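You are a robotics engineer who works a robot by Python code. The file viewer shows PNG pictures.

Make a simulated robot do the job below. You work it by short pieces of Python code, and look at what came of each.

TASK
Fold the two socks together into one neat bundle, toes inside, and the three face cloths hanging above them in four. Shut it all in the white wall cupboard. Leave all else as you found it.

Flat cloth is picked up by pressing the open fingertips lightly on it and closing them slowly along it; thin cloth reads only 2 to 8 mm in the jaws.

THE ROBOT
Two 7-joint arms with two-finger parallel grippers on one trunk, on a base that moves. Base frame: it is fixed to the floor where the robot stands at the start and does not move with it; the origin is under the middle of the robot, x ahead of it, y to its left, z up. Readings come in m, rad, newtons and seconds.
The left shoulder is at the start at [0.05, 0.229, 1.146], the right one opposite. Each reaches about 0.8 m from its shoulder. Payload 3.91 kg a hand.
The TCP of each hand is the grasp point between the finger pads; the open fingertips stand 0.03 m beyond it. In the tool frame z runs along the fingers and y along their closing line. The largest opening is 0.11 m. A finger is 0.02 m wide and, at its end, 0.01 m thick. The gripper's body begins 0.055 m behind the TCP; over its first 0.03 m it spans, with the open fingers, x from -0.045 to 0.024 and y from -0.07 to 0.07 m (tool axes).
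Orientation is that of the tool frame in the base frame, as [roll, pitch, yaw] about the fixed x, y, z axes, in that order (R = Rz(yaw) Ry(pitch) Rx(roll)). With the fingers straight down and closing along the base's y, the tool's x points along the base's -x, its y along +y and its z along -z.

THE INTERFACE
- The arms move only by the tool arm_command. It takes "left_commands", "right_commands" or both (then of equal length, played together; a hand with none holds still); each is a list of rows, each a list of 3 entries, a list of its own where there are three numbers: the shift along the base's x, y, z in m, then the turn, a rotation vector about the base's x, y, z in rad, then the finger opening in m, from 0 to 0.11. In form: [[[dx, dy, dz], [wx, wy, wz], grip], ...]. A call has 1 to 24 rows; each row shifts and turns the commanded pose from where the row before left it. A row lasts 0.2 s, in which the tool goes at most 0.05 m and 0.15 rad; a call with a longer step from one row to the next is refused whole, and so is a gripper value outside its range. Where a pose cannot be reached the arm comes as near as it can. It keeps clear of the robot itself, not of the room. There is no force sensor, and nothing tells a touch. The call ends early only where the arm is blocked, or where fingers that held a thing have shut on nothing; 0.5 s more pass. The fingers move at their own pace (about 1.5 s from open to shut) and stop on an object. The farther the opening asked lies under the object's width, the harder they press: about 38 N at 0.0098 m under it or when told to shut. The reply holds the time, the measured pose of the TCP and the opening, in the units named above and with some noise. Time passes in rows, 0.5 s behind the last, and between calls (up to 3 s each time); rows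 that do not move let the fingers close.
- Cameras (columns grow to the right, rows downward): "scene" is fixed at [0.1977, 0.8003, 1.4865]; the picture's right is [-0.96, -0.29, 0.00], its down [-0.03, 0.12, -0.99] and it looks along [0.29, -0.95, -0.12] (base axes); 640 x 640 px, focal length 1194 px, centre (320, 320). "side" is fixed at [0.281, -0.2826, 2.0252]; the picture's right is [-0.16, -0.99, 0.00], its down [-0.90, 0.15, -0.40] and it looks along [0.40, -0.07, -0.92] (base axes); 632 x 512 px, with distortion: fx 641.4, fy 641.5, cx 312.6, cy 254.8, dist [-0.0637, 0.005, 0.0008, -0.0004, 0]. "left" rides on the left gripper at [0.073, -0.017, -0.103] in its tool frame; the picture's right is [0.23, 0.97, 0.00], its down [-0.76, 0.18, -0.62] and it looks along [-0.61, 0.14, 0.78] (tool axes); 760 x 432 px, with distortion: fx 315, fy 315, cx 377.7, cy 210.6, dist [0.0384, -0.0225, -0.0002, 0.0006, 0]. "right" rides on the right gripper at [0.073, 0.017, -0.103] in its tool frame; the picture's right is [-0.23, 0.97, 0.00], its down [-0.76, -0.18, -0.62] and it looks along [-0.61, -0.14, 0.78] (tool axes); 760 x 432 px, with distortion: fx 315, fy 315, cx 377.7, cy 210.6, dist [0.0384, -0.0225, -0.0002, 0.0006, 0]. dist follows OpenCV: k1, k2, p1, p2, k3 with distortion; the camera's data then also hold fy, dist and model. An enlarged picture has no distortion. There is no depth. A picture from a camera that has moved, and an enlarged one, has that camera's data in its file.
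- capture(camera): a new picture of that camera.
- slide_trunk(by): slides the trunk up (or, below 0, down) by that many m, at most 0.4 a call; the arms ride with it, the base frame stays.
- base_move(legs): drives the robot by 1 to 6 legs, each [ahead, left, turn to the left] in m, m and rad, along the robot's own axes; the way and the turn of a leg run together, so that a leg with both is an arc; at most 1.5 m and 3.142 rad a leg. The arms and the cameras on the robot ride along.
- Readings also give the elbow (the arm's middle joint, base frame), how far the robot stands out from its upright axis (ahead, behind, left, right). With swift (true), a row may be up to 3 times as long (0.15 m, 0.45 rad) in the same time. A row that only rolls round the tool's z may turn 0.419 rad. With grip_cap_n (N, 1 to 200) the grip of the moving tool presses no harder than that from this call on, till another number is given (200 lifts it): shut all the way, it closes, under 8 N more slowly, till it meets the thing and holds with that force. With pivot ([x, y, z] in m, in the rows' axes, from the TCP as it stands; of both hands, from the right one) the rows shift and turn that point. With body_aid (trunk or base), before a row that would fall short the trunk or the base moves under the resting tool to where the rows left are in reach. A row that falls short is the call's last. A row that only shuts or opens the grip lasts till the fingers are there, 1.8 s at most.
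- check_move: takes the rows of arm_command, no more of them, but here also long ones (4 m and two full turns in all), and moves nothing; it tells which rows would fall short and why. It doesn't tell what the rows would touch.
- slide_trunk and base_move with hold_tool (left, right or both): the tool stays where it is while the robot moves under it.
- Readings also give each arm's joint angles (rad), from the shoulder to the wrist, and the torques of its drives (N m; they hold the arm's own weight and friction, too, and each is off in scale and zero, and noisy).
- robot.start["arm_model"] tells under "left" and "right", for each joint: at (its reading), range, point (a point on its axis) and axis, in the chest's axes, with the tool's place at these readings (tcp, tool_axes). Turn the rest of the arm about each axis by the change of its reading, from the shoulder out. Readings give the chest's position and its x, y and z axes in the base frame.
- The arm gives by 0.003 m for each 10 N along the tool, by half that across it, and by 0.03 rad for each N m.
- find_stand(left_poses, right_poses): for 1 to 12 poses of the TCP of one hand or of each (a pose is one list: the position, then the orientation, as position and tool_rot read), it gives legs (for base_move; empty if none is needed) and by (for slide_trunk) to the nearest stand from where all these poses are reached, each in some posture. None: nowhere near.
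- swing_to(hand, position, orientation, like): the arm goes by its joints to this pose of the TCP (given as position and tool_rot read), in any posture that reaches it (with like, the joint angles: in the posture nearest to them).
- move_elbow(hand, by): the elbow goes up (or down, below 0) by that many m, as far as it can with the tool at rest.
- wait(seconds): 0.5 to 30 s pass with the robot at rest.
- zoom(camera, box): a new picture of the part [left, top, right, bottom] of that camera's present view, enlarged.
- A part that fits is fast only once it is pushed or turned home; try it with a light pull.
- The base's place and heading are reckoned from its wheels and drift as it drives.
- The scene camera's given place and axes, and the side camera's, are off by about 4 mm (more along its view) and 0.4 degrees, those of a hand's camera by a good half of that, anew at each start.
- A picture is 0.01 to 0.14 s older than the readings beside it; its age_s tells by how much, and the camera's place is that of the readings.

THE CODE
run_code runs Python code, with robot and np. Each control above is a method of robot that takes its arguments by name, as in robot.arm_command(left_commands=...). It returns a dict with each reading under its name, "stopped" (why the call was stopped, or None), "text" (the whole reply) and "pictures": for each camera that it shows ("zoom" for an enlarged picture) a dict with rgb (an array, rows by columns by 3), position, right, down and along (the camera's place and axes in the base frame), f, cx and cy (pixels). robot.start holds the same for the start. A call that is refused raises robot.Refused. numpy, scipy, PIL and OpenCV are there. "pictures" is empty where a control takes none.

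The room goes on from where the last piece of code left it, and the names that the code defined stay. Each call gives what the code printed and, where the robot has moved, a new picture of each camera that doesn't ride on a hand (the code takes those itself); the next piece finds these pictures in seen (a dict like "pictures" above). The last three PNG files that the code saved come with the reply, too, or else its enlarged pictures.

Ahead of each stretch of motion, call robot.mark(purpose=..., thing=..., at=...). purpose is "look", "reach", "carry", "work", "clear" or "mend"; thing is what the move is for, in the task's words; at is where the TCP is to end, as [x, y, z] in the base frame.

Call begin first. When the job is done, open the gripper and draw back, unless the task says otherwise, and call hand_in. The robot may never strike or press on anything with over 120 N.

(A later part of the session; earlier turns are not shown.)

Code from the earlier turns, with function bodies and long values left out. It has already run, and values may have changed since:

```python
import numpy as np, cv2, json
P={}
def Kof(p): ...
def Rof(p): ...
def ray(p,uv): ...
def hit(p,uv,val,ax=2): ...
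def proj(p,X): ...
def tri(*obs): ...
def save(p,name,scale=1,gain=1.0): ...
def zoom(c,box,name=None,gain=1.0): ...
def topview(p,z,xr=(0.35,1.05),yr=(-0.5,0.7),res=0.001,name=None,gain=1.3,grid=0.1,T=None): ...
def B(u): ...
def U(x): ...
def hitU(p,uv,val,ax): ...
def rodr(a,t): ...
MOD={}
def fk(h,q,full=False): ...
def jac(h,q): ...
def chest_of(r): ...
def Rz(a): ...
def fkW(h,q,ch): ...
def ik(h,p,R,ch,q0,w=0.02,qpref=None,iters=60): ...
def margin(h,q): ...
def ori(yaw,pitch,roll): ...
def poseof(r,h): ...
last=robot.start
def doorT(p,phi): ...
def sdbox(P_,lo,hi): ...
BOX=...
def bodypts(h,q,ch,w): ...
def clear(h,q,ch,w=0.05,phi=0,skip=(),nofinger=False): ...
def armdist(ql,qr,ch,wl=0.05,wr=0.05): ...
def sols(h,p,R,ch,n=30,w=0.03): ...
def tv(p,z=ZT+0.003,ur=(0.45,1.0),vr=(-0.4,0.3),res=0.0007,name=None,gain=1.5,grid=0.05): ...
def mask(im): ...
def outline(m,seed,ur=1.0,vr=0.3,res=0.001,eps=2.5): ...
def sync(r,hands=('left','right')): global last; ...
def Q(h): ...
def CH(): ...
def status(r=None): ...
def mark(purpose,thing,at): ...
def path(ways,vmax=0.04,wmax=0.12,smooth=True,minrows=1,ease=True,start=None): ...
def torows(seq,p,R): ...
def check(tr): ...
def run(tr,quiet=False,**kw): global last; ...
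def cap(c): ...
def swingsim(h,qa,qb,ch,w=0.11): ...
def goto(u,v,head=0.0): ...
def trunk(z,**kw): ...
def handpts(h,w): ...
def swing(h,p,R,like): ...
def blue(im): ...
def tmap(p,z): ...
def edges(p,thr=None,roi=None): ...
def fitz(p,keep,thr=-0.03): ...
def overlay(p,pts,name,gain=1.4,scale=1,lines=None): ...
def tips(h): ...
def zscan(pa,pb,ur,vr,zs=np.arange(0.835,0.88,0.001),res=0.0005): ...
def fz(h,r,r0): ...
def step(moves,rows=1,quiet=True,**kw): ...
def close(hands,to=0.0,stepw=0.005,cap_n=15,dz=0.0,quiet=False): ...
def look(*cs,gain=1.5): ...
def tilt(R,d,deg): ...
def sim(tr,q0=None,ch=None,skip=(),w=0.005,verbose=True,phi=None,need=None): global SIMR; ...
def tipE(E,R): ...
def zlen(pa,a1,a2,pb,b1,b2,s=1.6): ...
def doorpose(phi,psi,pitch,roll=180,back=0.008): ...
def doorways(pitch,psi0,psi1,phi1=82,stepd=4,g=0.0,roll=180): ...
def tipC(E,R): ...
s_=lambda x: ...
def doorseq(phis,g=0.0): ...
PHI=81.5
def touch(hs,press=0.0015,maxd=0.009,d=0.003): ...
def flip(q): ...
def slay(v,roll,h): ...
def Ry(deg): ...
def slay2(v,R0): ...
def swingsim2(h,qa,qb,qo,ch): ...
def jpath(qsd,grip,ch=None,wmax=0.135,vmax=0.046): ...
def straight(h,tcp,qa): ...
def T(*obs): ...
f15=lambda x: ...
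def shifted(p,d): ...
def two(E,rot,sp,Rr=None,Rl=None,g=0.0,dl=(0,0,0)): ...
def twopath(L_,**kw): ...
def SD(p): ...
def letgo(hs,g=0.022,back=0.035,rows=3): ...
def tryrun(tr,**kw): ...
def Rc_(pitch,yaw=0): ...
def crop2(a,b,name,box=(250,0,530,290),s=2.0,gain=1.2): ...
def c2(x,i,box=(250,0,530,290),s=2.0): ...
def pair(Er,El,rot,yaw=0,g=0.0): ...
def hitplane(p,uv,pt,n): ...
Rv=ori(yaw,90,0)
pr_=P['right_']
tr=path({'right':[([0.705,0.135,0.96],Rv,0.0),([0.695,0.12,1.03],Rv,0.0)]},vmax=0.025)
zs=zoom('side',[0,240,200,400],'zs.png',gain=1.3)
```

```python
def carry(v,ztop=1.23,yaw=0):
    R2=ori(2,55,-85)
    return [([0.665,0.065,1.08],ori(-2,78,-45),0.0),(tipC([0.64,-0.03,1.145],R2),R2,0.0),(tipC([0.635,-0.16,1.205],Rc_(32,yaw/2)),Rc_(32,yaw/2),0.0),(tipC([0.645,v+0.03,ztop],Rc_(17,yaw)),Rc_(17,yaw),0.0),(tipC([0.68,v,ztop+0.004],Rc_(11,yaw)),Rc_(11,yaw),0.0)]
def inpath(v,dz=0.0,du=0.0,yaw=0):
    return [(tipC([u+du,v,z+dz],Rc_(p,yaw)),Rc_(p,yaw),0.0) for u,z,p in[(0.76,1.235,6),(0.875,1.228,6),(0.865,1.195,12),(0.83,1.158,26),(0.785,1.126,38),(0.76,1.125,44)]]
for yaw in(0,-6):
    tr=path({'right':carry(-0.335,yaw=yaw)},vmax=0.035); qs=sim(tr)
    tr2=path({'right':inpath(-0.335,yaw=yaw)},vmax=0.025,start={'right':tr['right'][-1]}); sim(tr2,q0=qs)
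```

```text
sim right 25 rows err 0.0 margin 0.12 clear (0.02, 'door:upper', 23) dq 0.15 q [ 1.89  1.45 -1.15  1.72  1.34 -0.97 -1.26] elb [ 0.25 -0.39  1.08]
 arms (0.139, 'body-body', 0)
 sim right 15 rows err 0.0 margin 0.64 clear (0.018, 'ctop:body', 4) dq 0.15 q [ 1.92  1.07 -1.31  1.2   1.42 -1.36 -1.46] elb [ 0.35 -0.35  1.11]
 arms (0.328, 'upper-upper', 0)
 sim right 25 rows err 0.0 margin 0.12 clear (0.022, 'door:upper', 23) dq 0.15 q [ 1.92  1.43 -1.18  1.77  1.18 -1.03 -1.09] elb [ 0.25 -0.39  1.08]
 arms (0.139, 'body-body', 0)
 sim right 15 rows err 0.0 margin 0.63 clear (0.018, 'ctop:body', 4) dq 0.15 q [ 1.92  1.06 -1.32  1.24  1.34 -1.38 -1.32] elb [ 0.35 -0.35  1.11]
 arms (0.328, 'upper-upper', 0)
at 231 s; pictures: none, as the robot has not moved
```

```python
R2=ori(2,55,-85)
W=[([0.665,0.065,1.08],ori(-2,78,-45),0.0),(tipC([0.64,-0.03,1.145],R2),R2,0.0),(tipC([0.64,-0.15,1.21],Rc_(30,-1)),Rc_(30,-1),0.0),(tipC([0.672,-0.26,1.238],Rc_(15,-2)),Rc_(15,-2),0.0),(tipC([0.70,-0.315,1.24],Rc_(9,-2)),Rc_(9,-2),0.0)]
tr=path({'right':W},vmax=0.035); sim(tr,need=0.015)
mark('carry','green face cloth',tr['right'][-1][0])
run(tr)
look('right',gain=1.4); zc=zoom('scene',[60,330,340,620],'zc.png',gain=1.5); zs=zoom('side',[190,150,480,330],'zs.png',gain=1.4)
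```

```text
sim right 24 rows err 0.0 margin 0.12 clear (0.028, 'door:upper', 23) dq 0.14 q [ 1.88  1.38 -1.16  1.74  1.2  -0.95 -1.12] elb [ 0.27 -0.39  1.08]
 arms (0.139, 'body-body', 0)
t 236.6 stopped None chest [0.15  0.143 1.05 ] -0.007
  left [0.6143 0.3501 1.0197] cmd-meas [ 0.0007 -0.0001  0.0003] [0.    0.001 0.003] w 0.0494 q [ 1.75  1.09 -1.49  2.4   0.78 -1.42 -0.2 ] elb [0.36 0.64 1.08] tau [8.38, -0.8, 8.42, -1.94, -0.7, 0.13, 0.01]
  right [ 0.6697 -0.3148  1.2441] cmd-meas [0.0007 0.0008 0.0006] [-0.    -0.    -0.003] w 0.0109 q [ 1.88  1.38 -1.16  1.74  1.2  -0.95 -1.13] elb [ 0.27 -0.39  1.08] tau [7.57, -2.75, 7.99, -0.05, -0.48, 0.82, 0.04]
at 237 s; pictures: scene, side, right1.png, zc.png, zs.png
```

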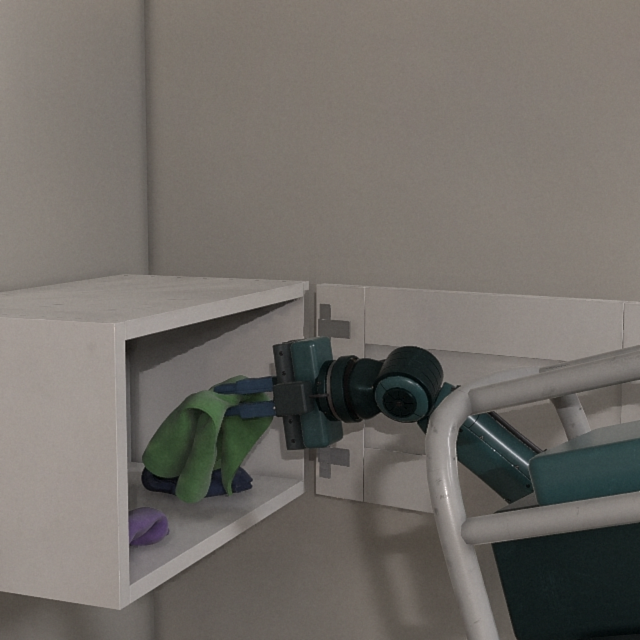

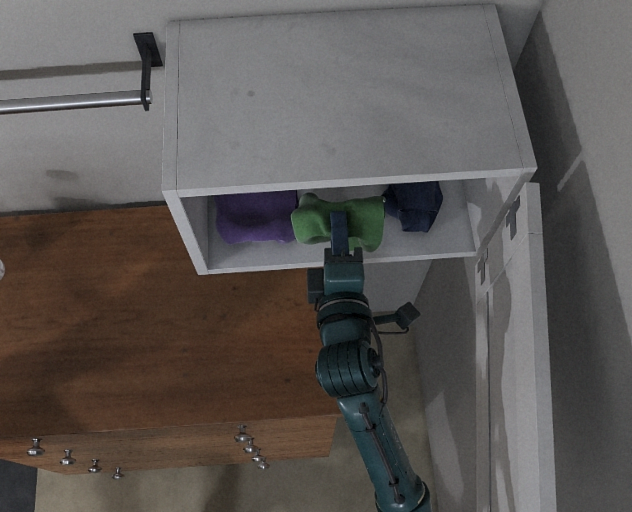

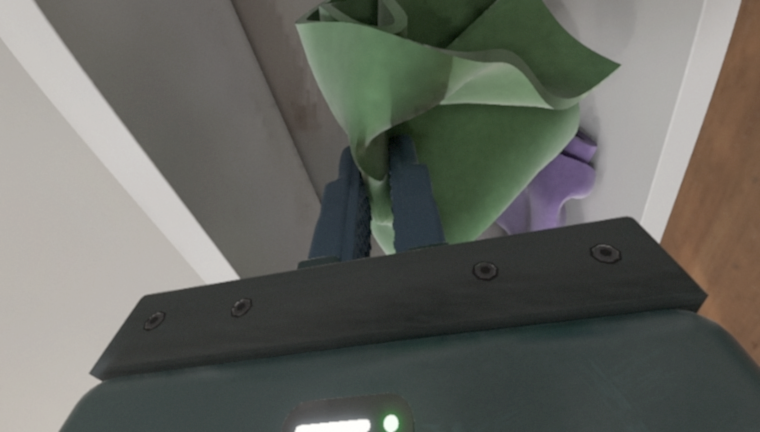

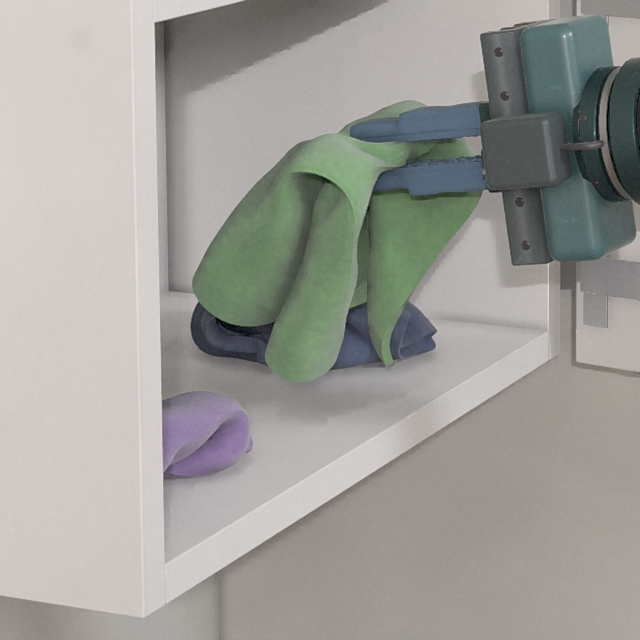

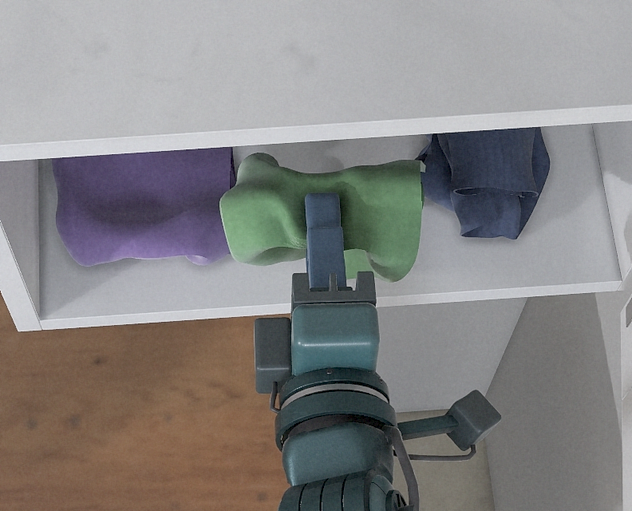

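```python
print('corner',T((P['right_'],(620,66)),(zc,(390,366))))
print('foldend',T((P['right_'],(572,135)),(zc,(300,380))))
for uv,z in[((220,205),1.21),((425,200),1.22),((420,160),1.21),((395,281),1.22),((232,150),1.115),((230,245),1.125),((418,158),1.12),((435,135),1.125),((455,210),1.12),((550,165),1.115),((55,160),1.115),((470,238),1.115)]: print(uv,hitU(SD(zs),uv,z,2).round(3))
for uv in[(250,440),(205,395),(200,475),(192,330),(435,345)]: print('sc',uv,hitU(zc,uv,-0.27 if uv[1]>390 else -0.41,1).round(3))
```

```text
corner (array([ 0.6895, -0.3315,  1.1358]), [0.0019, 0.0019])
foldend (array([ 0.7164, -0.2896,  1.135 ]), [0.0038, 0.0038])
(220, 205) [ 0.718 -0.257  1.21 ]
(425, 200) [ 0.706 -0.39   1.22 ]
(420, 160) [ 0.741 -0.392  1.21 ]
(395, 281) [ 0.65  -0.364  1.22 ]
(232, 150) [ 0.812 -0.269  1.115]
(230, 245) [ 0.729 -0.262  1.125]
(418, 158) [ 0.792 -0.406  1.12 ]
(435, 135) [ 0.808 -0.42   1.125]
(455, 210) [ 0.747 -0.428  1.12 ]
(550, 165) [ 0.781 -0.504  1.115]
(55, 160) [ 0.813 -0.137  1.115]
(470, 238) [ 0.726 -0.437  1.115]
sc (250, 440) [ 0.736 -0.27   1.112]
sc (205, 395) [ 0.76  -0.27   1.131]
sc (200, 475) [ 0.764 -0.27   1.091]
sc (192, 330) [ 0.85  -0.41   1.121]
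sc (435, 345) [ 0.703 -0.41   1.127]
at 237 s; pictures: none, as the robot has not moved
```

```python
v=-0.329; yaw=-1
W=[(tipC([u,v,z],Rc_(p,yaw)),Rc_(p,yaw),0.0) for u,z,p in[(0.78,1.238,7),(0.878,1.229,6),(0.870,1.206,10),(0.842,1.176,20),(0.80,1.143,32),(0.772,1.129,40),(0.755,1.126,44)]]
tr=path({'right':W},vmax=[0.035,0.035,0.018,0.018,0.018,0.018,0.015]); sim(tr,need=0.006)
mark('carry','green face cloth',tr['right'][-1][0])
run(tr)
look('right',gain=1.4); zc=zoom('scene',[60,380,300,620],'zc.png',gain=1.5); zs=zoom('side',[190,150,480,330],'zs.png',gain=1.4)
```

```text
sim right 15 rows err 0.0 margin 0.63 clear (0.014, 'ctop:body', 2) dq 0.2 q [ 1.91  1.08 -1.29  1.25  1.4  -1.38 -1.41] elb [ 0.35 -0.35  1.11]
 arms (0.328, 'upper-upper', 0)
t 240.9 stopped None chest [0.15  0.143 1.051] -0.007
  left [0.6143 0.35   1.0202] cmd-meas [ 0.0007 -0.     -0.0002] [0.    0.001 0.003] w 0.0494 q [ 1.75  1.09 -1.49  2.4   0.78 -1.42 -0.2 ] elb [0.36 0.64 1.08] tau [8.47, -0.82, 8.69, -1.88, -0.73, 0.15, 0.0]
  right [ 0.7328 -0.329   1.1462] cmd-meas [0.0006 0.0003 0.0006] [ 0.002 -0.001 -0.001] w 0.0098 q [ 1.93  1.08 -1.33  1.25  1.42 -1.37 -1.4 ] elb [ 0.35 -0.35  1.11] tau [11.15, -3.51, 7.09, 0.5, -0.09, 0.38, -0.08]
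at 241 s; pictures: scene, side, right1.png, zc.png, zs.png
```

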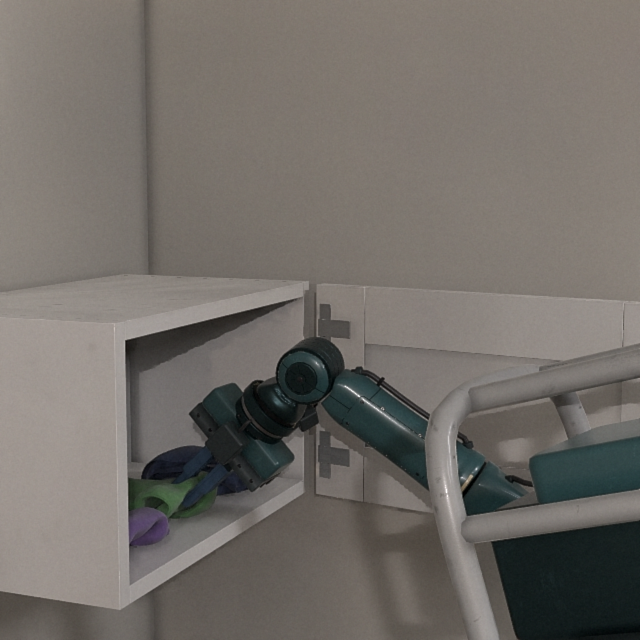

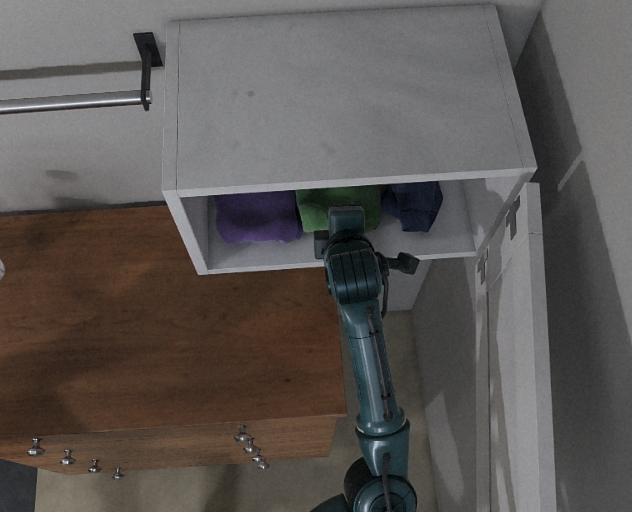

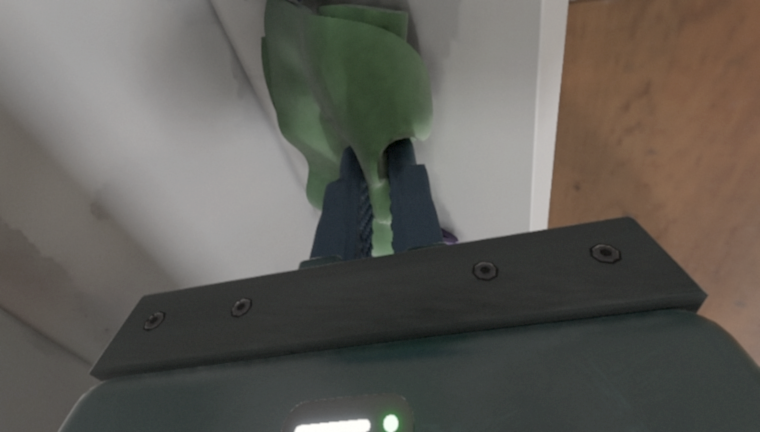

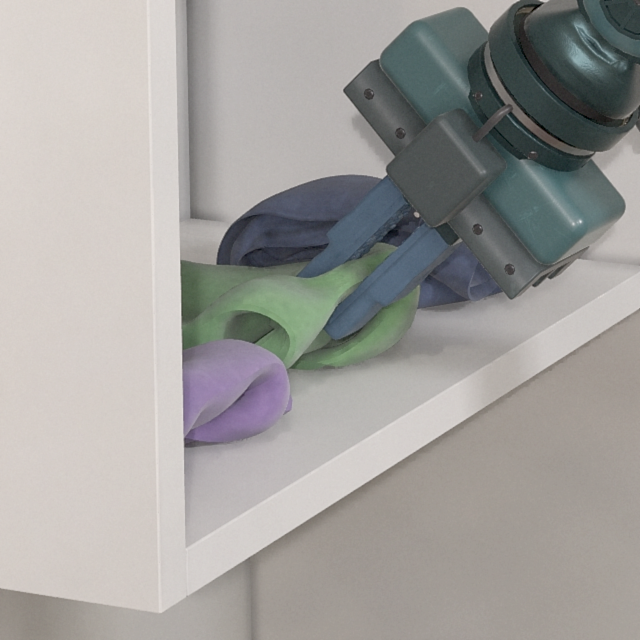

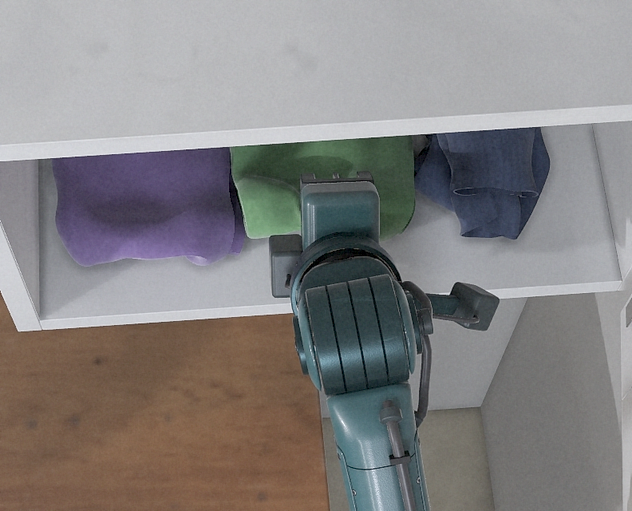

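```python
zr=zoom('right',[220,0,500,230],'zr.png',gain=1.9)
for uv,z in[((408,12),1.108),((325,5),1.108),((268,2),1.115),((262,40),1.112),((310,200),1.115),((430,130),1.115)]: print(uv,hitU(P['right_'],uv,z,2).round(3))
```

```text
(408, 12) [ 0.737 -0.385  1.108]
(325, 5) [ 0.785 -0.392  1.108]
(268, 2) [ 0.822 -0.399  1.115]
(262, 40) [ 0.853 -0.382  1.112]
(310, 200) [ 0.886 -0.249  1.115]
(430, 130) [ 0.728 -0.344  1.115]
at 241 s; pictures: zr.png
```

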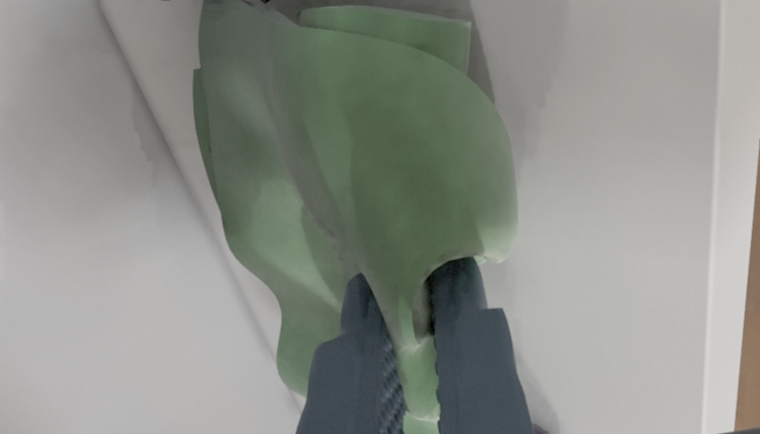

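```python
status()
def lane(v,pts,yaw=-1,g=0.0): return [(tipC([u,v,z],Rc_(p,yaw)),Rc_(p,yaw),g) for u,z,p in pts]
v=-0.329
UP=[(0.775,1.165,30),(0.82,1.222,11),(0.884,1.230,4)]
DRAG=[(0.882,1.208,4),(0.855,1.198,6),(0.825,1.186,10)]
tr=path({'right':lane(v,UP+DRAG)},vmax=[0.03,0.03,0.03,0.015,0.015,0.015]); sim(tr)
zs=zoom('side',[200,170,330,270],'zs.png',gain=1.6); zc=zoom('scene',[110,470,220,570],'zc.png',gain=1.5)
```

```text
t 240.9 stopped None chest [0.15  0.143 1.051] -0.007
  left [0.6143 0.35   1.0202] cmd-meas [ 0.0007 -0.     -0.0002] [0.    0.001 0.003] w 0.0494 q [ 1.75  1.09 -1.49  2.4   0.78 -1.42 -0.2 ] elb [0.36 0.64 1.08] tau [8.47, -0.82, 8.69, -1.88, -0.73, 0.15, 0.0]
  right [ 0.7328 -0.329   1.1462] cmd-meas [0.0006 0.0003 0.0006] [ 0.002 -0.001 -0.001] w 0.0098 q [ 1.93  1.08 -1.33  1.25  1.42 -1.37 -1.4 ] elb [ 0.35 -0.35  1.11] tau [11.15, -3.51, 7.09, 0.5, -0.09, 0.38, -0.08]
 sim right 14 rows err 0.0 margin 0.69 clear (0.021, 'ctop:body', 5) dq 0.18 q [ 1.76  1.12 -1.26  1.33  1.2  -0.69 -1.27] elb [ 0.34 -0.36  1.09]
 arms (0.328, 'upper-upper', 0)
at 241 s; pictures: zs.png, zc.png
```

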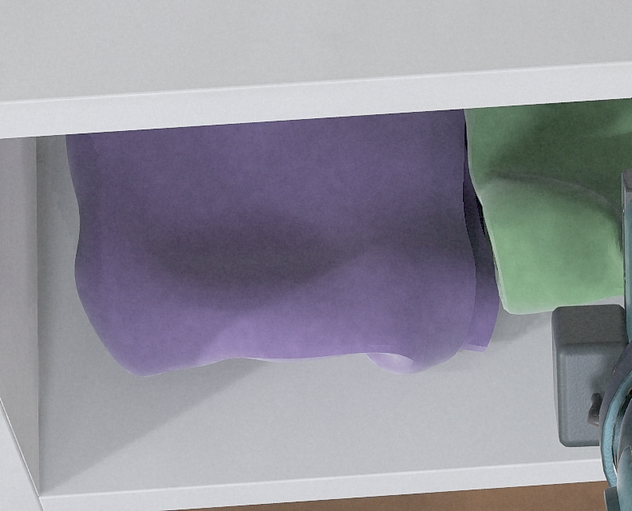

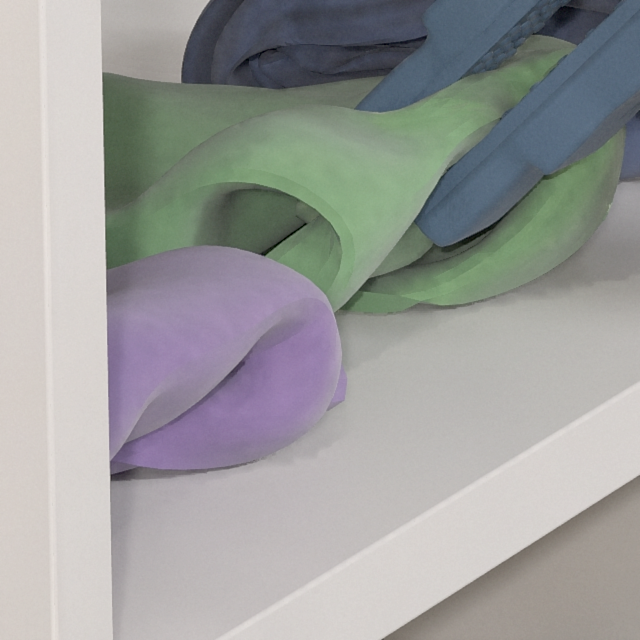

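```python
tr=path({'right':lane(v,UP)},vmax=0.03); sim(tr,need=0.012)
mark('mend','green face cloth',tr['right'][-1][0])
run(tr)
look('right',gain=1.9); zc=zoom('scene',[60,330,340,620],'zc.png',gain=1.5)
```

```text
sim right 8 rows err 0.0 margin 0.69 clear (0.021, 'ctop:body', 4) dq 0.14 q [ 1.8   0.89 -1.24  0.96  1.28 -0.57 -1.47] elb [ 0.4  -0.32  1.1 ]
 arms (0.328, 'upper-upper', 0)
t 243.6 stopped None chest [0.15  0.143 1.05 ] -0.007
  left [0.6144 0.3499 1.0201] cmd-meas [ 0.0006  0.0001 -0.0001] [0.    0.001 0.003] w 0.0494 q [ 1.75  1.09 -1.49  2.4   0.78 -1.42 -0.2 ] elb [0.36 0.64 1.08] tau [8.02, -0.33, 8.47, -1.77, -0.7, 0.12, -0.05]
  right [ 0.8538 -0.3293  1.2316] cmd-meas [0.0003 0.0008 0.0005] [-0.002 -0.003 -0.003] w 0.0088 q [ 1.81  0.89 -1.24  0.96  1.29 -0.58 -1.48] elb [ 0.4  -0.32  1.1 ] tau [14.01, -2.67, 7.06, 1.97, -0.13, 0.86, 0.07]
at 244 s; pictures: scene, side, right1.png, zc.png
```

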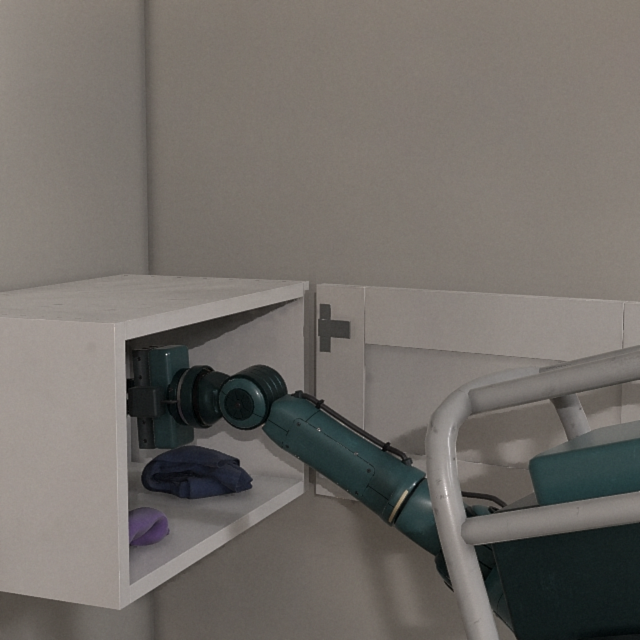

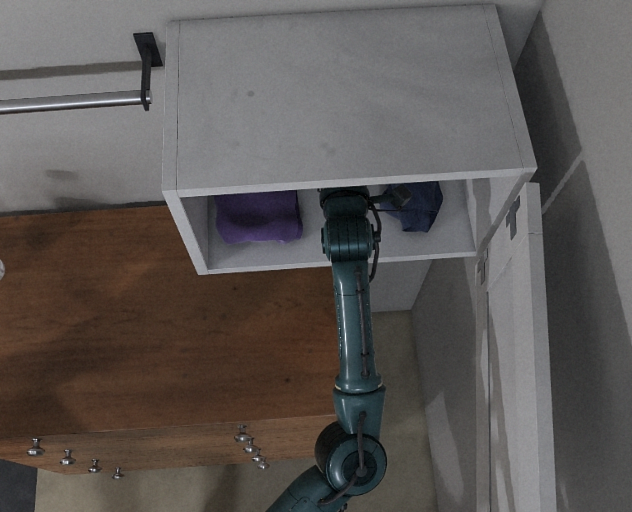

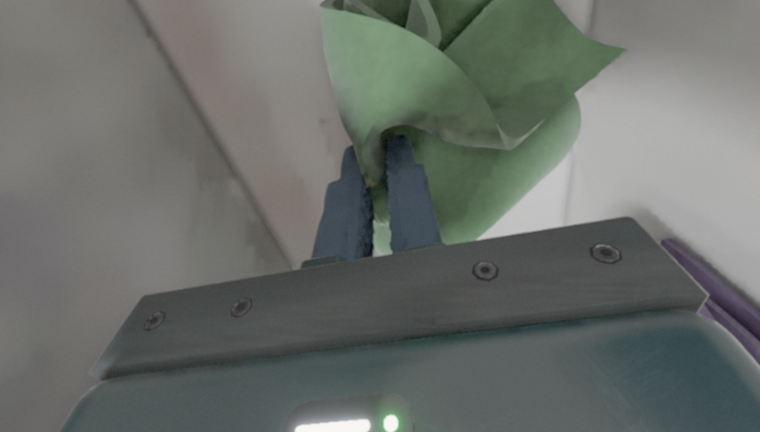

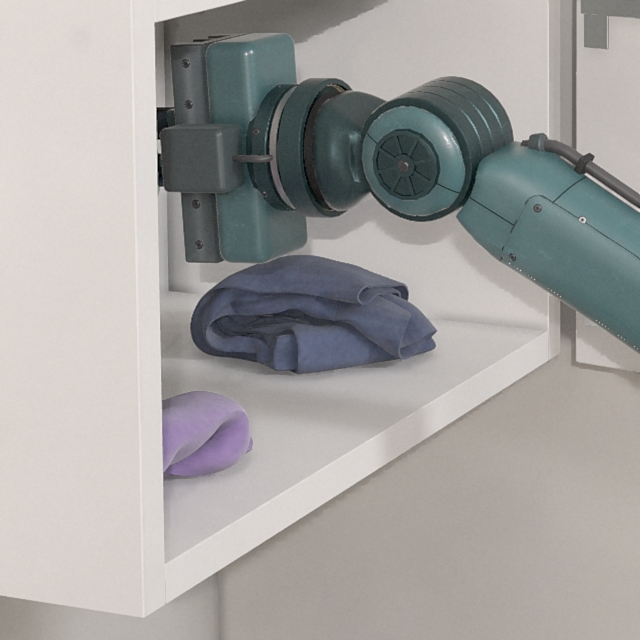

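```python
for vv in(-0.335,-0.345,-0.355): print(hitU(P['right_'],(624,51),vv,1).round(3))
tr=path({'right':lane(v,[(0.884,1.212,3),(0.868,1.201,3),(0.835,1.194,5)])},vmax=[0.02,0.015,0.018]); sim(tr,need=0.012)
mark('mend','green face cloth',tr['right'][-1][0])
run(tr)
look('right',gain=1.9)
```

```text
[ 0.925 -0.335  1.091]
[ 0.899 -0.345  1.111]
[ 0.872 -0.355  1.131]
 sim right 6 rows err 0.0 margin 0.96 clear (0.029, 'cbot:body', 4) dq 0.09 q [ 1.73  1.11 -1.26  1.31  1.14 -0.58 -1.23] elb [ 0.35 -0.36  1.08]
 arms (0.328, 'upper-upper', 0)
t 245.9 stopped None chest [0.15  0.143 1.049] -0.007
  left [0.6144 0.3499 1.0202] cmd-meas [ 0.0006  0.0001 -0.0002] [0.    0.001 0.003] w 0.0494 q [ 1.75  1.09 -1.49  2.4   0.79 -1.42 -0.21] elb [0.36 0.64 1.08] tau [8.12, -0.84, 8.42, -1.55, -0.72, 0.14, 0.0]
  right [ 0.8043 -0.3291  1.1955] cmd-meas [0.0008 0.0007 0.0011] [ 0.004 -0.004  0.003] w 0.0088 q [ 1.75  1.12 -1.28  1.31  1.14 -0.58 -1.22] elb [ 0.35 -0.36  1.08] tau [11.76, -2.25, 8.63, 0.58, -0.21, 0.76, -0.08]
at 246 s; pictures: scene, side, right1.png
```

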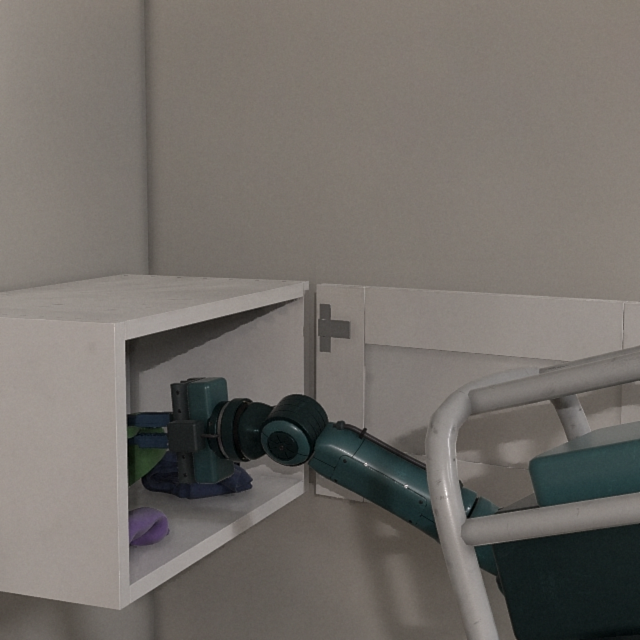

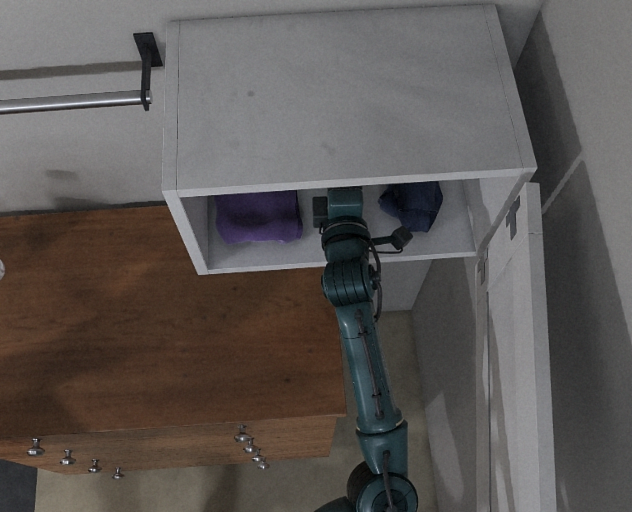

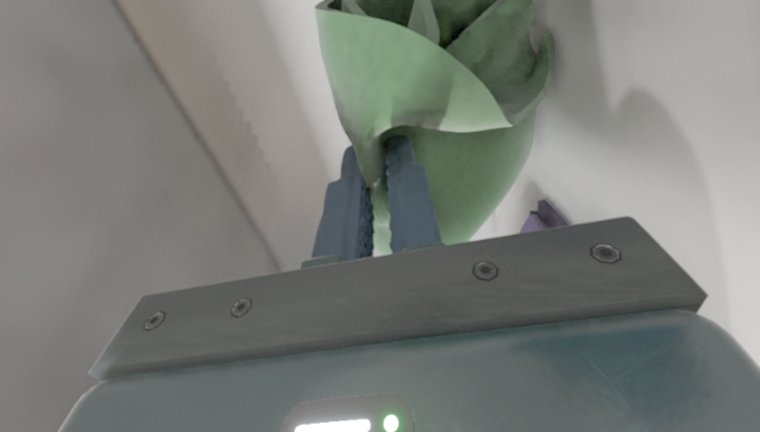

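```python
print(hitU(P['right_'],(548,35),1.105,2).round(3))
zr=zoom('right',[400,0,620,160],'zr0.png',gain=1.9)
tr=path({'right':lane(v,[(0.808,1.180,11),(0.783,1.158,24),(0.762,1.134,38),(0.750,1.126,44)])},vmax=0.016); sim(tr,need=0.006)
mark('carry','green face cloth',tr['right'][-1][0])
run(tr)
zr=zoom('right',[220,0,500,230],'zr.png',gain=1.9); zc=zoom('scene',[60,380,300,620],'zc.png',gain=1.5)
```

```text
[ 0.855 -0.359  1.105]
 sim right 8 rows err 0.0 margin 0.63 clear (0.026, 'cbot:body', 1) dq 0.14 q [ 1.94  1.09 -1.33  1.27  1.42 -1.38 -1.4 ] elb [ 0.34 -0.35  1.11]
 arms (0.328, 'upper-upper', 0)
t 248.8 stopped None chest [0.15  0.143 1.049] -0.007
  left [0.6143 0.35   1.0202] cmd-meas [ 0.0007 -0.     -0.0002] [0.    0.001 0.003] w 0.0494 q [ 1.75  1.09 -1.49  2.4   0.78 -1.42 -0.21] elb [0.36 0.64 1.08] tau [8.08, -0.55, 8.54, -2.0, -0.75, 0.16, -0.07]
  right [ 0.7283 -0.33    1.1453] cmd-meas [0.0001 0.0014 0.0015] [ 0.004  0.002 -0.001] w 0.0077 q [ 1.91  1.09 -1.29  1.27  1.4  -1.38 -1.4 ] elb [ 0.35 -0.35  1.11] tau [9.88, -2.75, 6.9, 0.78, -0.12, 0.42, -0.05]
at 249 s; pictures: scene, side, zr0.png, zr.png, zc.png
```

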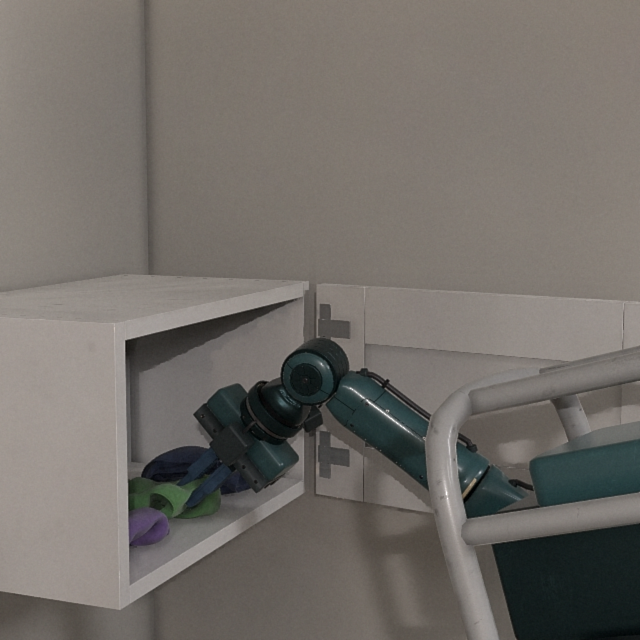

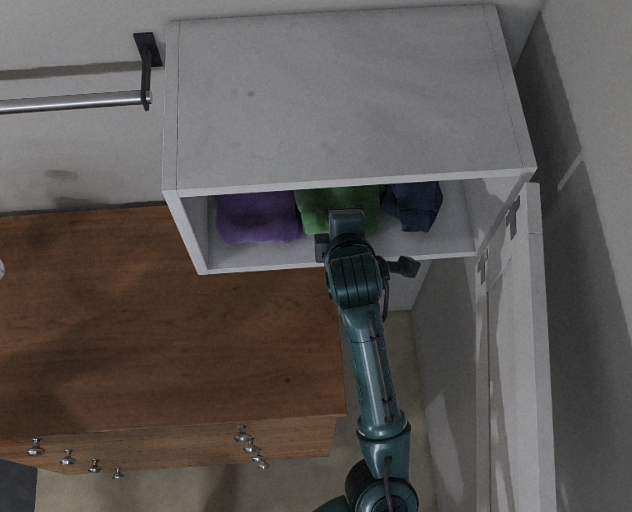

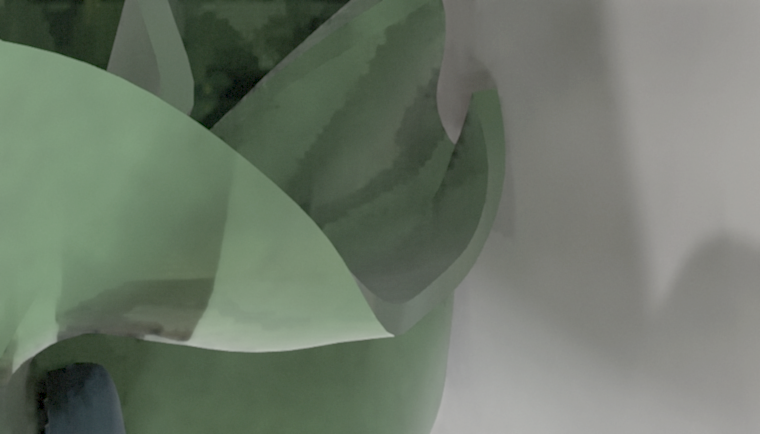

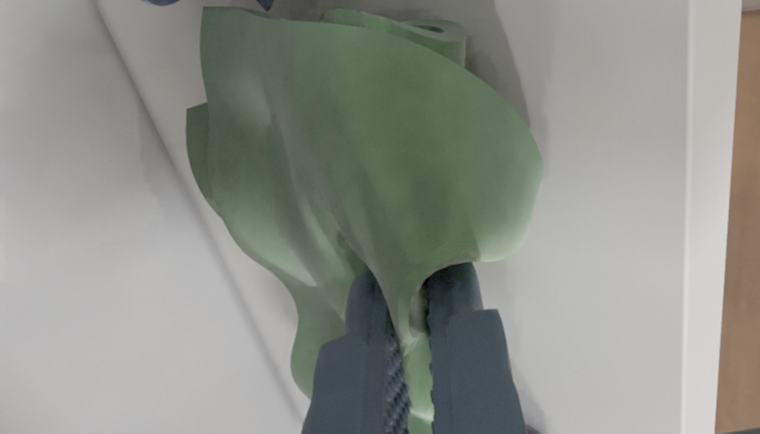

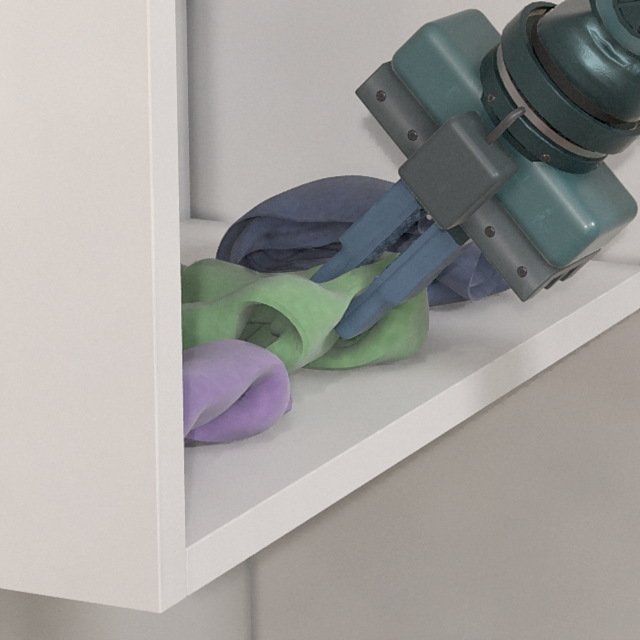

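```python
zr1=zoom('right',[240,0,440,70],'zr0.png',gain=2.0)
for uv,z in[((203,8),1.118),((188,110),1.112),((325,12),1.11),((463,30),1.11),((292,370),1.115),((541,170),1.12),((230,240),1.115)]: print(uv,hitU(zr,uv,z,2).round(3))
zs=zoom('side',[280,170,410,270],'zs.png',gain=1.7); zc=zoom('scene',[120,450,240,550],'zc.png',gain=1.5)
```

```text
(203, 8) [ 0.813 -0.399  1.118]
(188, 110) [ 0.863 -0.373  1.112]
(325, 12) [ 0.772 -0.392  1.11 ]
(463, 30) [ 0.731 -0.385  1.11 ]
(292, 370) [ 0.867 -0.26   1.115]
(541, 170) [ 0.709 -0.364  1.12 ]
(230, 240) [ 0.87  -0.324  1.115]
at 249 s; pictures: zr0.png, zs.png, zc.png
```

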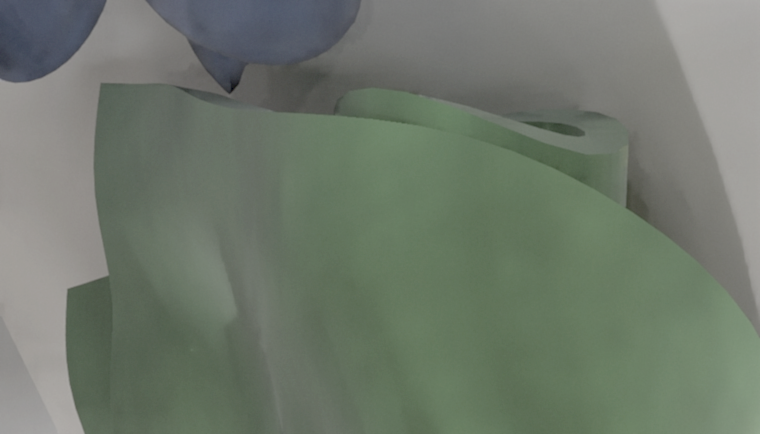

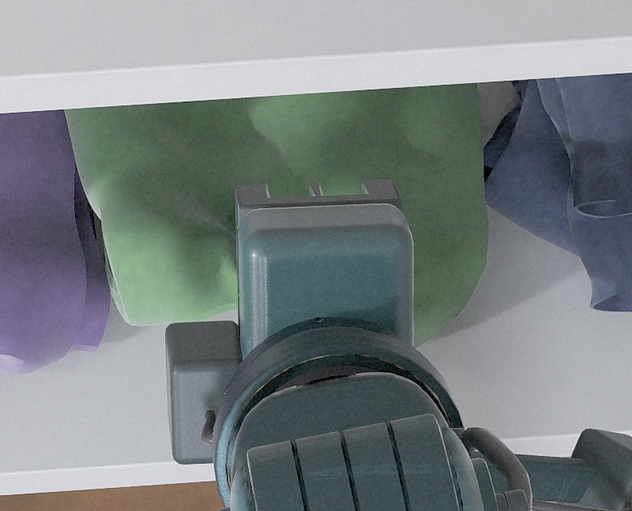

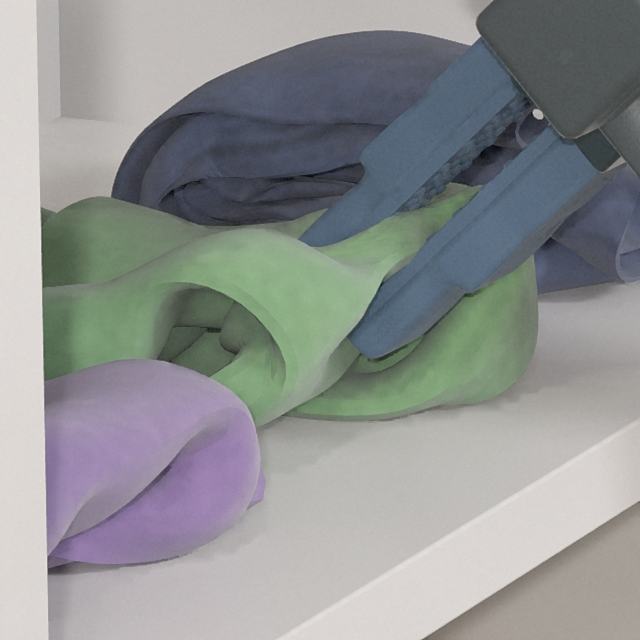

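```python
def PP(E,s,psi,p,toe=11,g=0.0):
    side=np.array([-np.sin(np.radians(psi)),np.cos(np.radians(psi)),0]); E=np.array(E,float)
    a=ori(psi,p,-90)@Ry(-toe); b=ori(psi,p,90)@Ry(-toe)
    return (tipC(E-side*s/2,a),a,g),(tipC(E+side*s/2,b),b,g)
print(PP([0.8,-0.33,1.2],0.09,0,0)[0][1].round(2))
print({h:(MOD[h]['lo'].round(2),MOD[h]['hi'].round(2)) for h in MOD})
vl=-0.333
INP=[(0.64,1.235,14),(0.76,1.246,3),(0.86,1.243,1),(0.86,1.20,3),(0.83,1.185,9),(0.795,1.16,22),(0.765,1.128,40)]
def inpair(vl,pts=INP,s=0.09,psi=0,toe=11): return [PP([u,vl,z],s,psi,p,toe) for u,z,p in pts]
import time; t0=time.time()
def armrun(h,rows,q,ch,phi=PHI):
    worst=(9,''); err=0; mg=9; qs=[]
    for p,R,g in rows:
        q,e,er=ik(h,p,R,ch,q,w=0.005,iters=20); qs.append(q); err=max(err,e+0.1*er); mg=min(mg,margin(h,q))
        if err>0.003: break
        worst=min(worst,clear(h,q,ch,g,phi,nofinger=True)) 
    return err,mg,worst,qs
L_=inpair(vl); st={'right':L_[0][0],'left':L_[0][1]}
trI=twopath(L_[1:],vmax=0.04,start=st)
for u,v,hd,z in[(0.15,0.0,0,1.05),(0.15,-0.06,0,1.05),(0.13,0.04,-15,1.05),(0.12,0.08,-25,1.05),(0.15,-0.02,0,0.97),(0.15,-0.02,0,1.15)]:
    ch_=(np.array([u,v,z]),np.radians(hd)); print('BASE',u,v,hd,z)
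    for h in('left','right'):
        out=[]
        for q in sols(h,*st[h][:2],ch_,n=14,w=0.0):
            err,mg,wc,qs=armrun(h,[st[h]]+trI[h],q,ch_)
            if err<0.003: out.append((wc,round(mg,2),q.round(2),fkW(h,q,ch_)[2][3].round(2)))
        for o in sorted(out,key=lambda o:-o[0][0])[:3]: print('  ',h,o)
print(time.time()-t0)
```

```text
[[ 0.19  0.    0.98]
 [-0.98  0.    0.19]
 [-0.   -1.    0.  ]]
{'left': (array([-1.15, -0.4 , -2.57,  0.03, -2.86, -2.01, -3.  ]), array([2.97, 2.57, 2.57, 2.51, 2.86, 2.01, 3.  ])), 'right': (array([-1.15, -0.4 , -2.57,  0.03, -2.86, -2.01, -3.  ]), array([2.97, 2.57, 2.57, 2.51, 2.86, 2.01, 3.  ]))}
BASE 0.15 0.0 0 1.05
   right ((0.008, 'door:cam'), 0.01, array([ 1.29,  0.48,  0.32,  1.92,  0.73, -2.  , -1.6 ]), array([ 0.47, -0.38,  0.99]))
   right ((0.008, 'door:cam'), 0.0, array([ 2.55, -0.4 ,  1.76,  1.92,  1.99,  1.58, -0.02]), array([ 0.37, -0.13,  1.29]))
   right ((-0.031, 'door:fore'), 0.34, array([ 1.17,  1.  ,  0.01,  1.92,  1.17, -1.56, -1.28]), array([ 0.36, -0.49,  1.  ]))
BASE 0.15 -0.06 0 1.05
   right ((0.008, 'door:cam'), 0.06, array([ 1.27,  0.5 ,  0.14,  2.03,  0.76, -1.95, -1.38]), array([ 0.46, -0.44,  0.99]))
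   right ((-0.058, 'door:upper'), 0.0, array([ 0.34,  2.57, -0.1 ,  2.03, -0.38,  0.14,  1.41]), array([ 0.13, -0.46,  1.3 ]))
   right ((-0.058, 'door:upper'), 0.0, array([ 0.35,  2.38,  0.01,  2.03, -1.14,  0.28,  2.08]), array([ 0.14, -0.5 ,  1.27]))
BASE 0.13 0.04 -15 1.05
   right ((0.008, 'door:cam'), 0.0, array([ 2.51, -0.4 ,  2.06,  1.61,  2.06,  1.43,  0.05]), array([ 0.32, -0.14,  1.28]))
   right ((-0.047, 'door:upper'), 0.47, array([ 2.34,  1.09, -1.82,  1.61,  1.8 , -0.66, -1.38]), array([ 0.17, -0.48,  1.16]))
   right ((-0.054, 'door:fore'), 0.47, array([ 1.61,  0.98, -0.79,  1.61,  1.41, -1.06, -1.36]), array([ 0.23, -0.48,  1.07]))
BASE 0.12 0.08 -25 1.05
BASE 0.15 -0.02 0 0.97
   right ((0.008, 'door:cam'), 0.01, array([ 2.25, -0.39,  1.24,  1.72,  2.23,  1.87,  0.39]), array([ 0.42, -0.15,  1.16]))
   right ((-0.026, 'door:upper'), 0.0, array([ 0.32,  2.56, -0.05,  1.72, -0.21,  0.44,  1.24]), array([ 0.14, -0.42,  1.22]))
   right ((-0.048, 'door:upper'), 0.1, array([ 0.32,  2.39,  0.1 ,  1.72,  2.47, -0.51, -1.55]), array([ 0.15, -0.46,  1.19]))
BASE 0.15 -0.02 0 1.15
   right ((-0.001, 'door:fore'), 0.33, array([ 0.76,  0.69,  0.34,  2.18,  0.95, -1.65, -1.4 ]), array([ 0.38, -0.45,  0.99]))
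   right ((-0.059, 'door:fore'), 0.34, array([ 0.69,  1.83, -0.3 ,  2.18,  1.33, -0.55, -0.88]), array([ 0.17, -0.55,  1.22]))
   right ((-0.063, 'door:fore'), 0.34, array([ 0.57,  1.08,  0.26,  2.18,  1.14, -1.28, -1.19]), array([ 0.29, -0.53,  1.04]))
3.822939872741699
at 249 s; pictures: none, as the robot has not moved
```

```python
p_,R__,pts=fkW('left',Q('left'),CH()); print(pts.round(3),p_.round(3),np.linalg.norm(pts[3]-pts[1]),np.linalg.norm(pts[5]-pts[3]),np.linalg.norm(p_-pts[5]))
q=Q('left').copy(); q[3]=0.03; p_,R__,pts=fkW('left',q,CH()); print('max',np.linalg.norm(pts[5]-pts[1]))
q[3]=0.4; p_,R__,pts=fkW('left',q,CH()); print('q4=.4',np.linalg.norm(pts[5]-pts[1]))
print(BOX['dresser'])
```

```text
[[0.201 0.307 1.049]
 [0.202 0.372 1.049]
 [0.245 0.454 1.057]
 [0.363 0.636 1.08 ]
 [0.403 0.548 1.094]
 [0.45  0.35  1.115]
 [0.498 0.35  1.088]] [0.615 0.35  1.021] 0.31060989617232915 0.30071680632534115 0.19000611235987733
max 0.6105420675830938
q4=.4 0.6058214982769208
([0.495, -0.333, 0], [0.96, 0.467, 0.858])
at 249 s; pictures: none, as the robot has not moved
```

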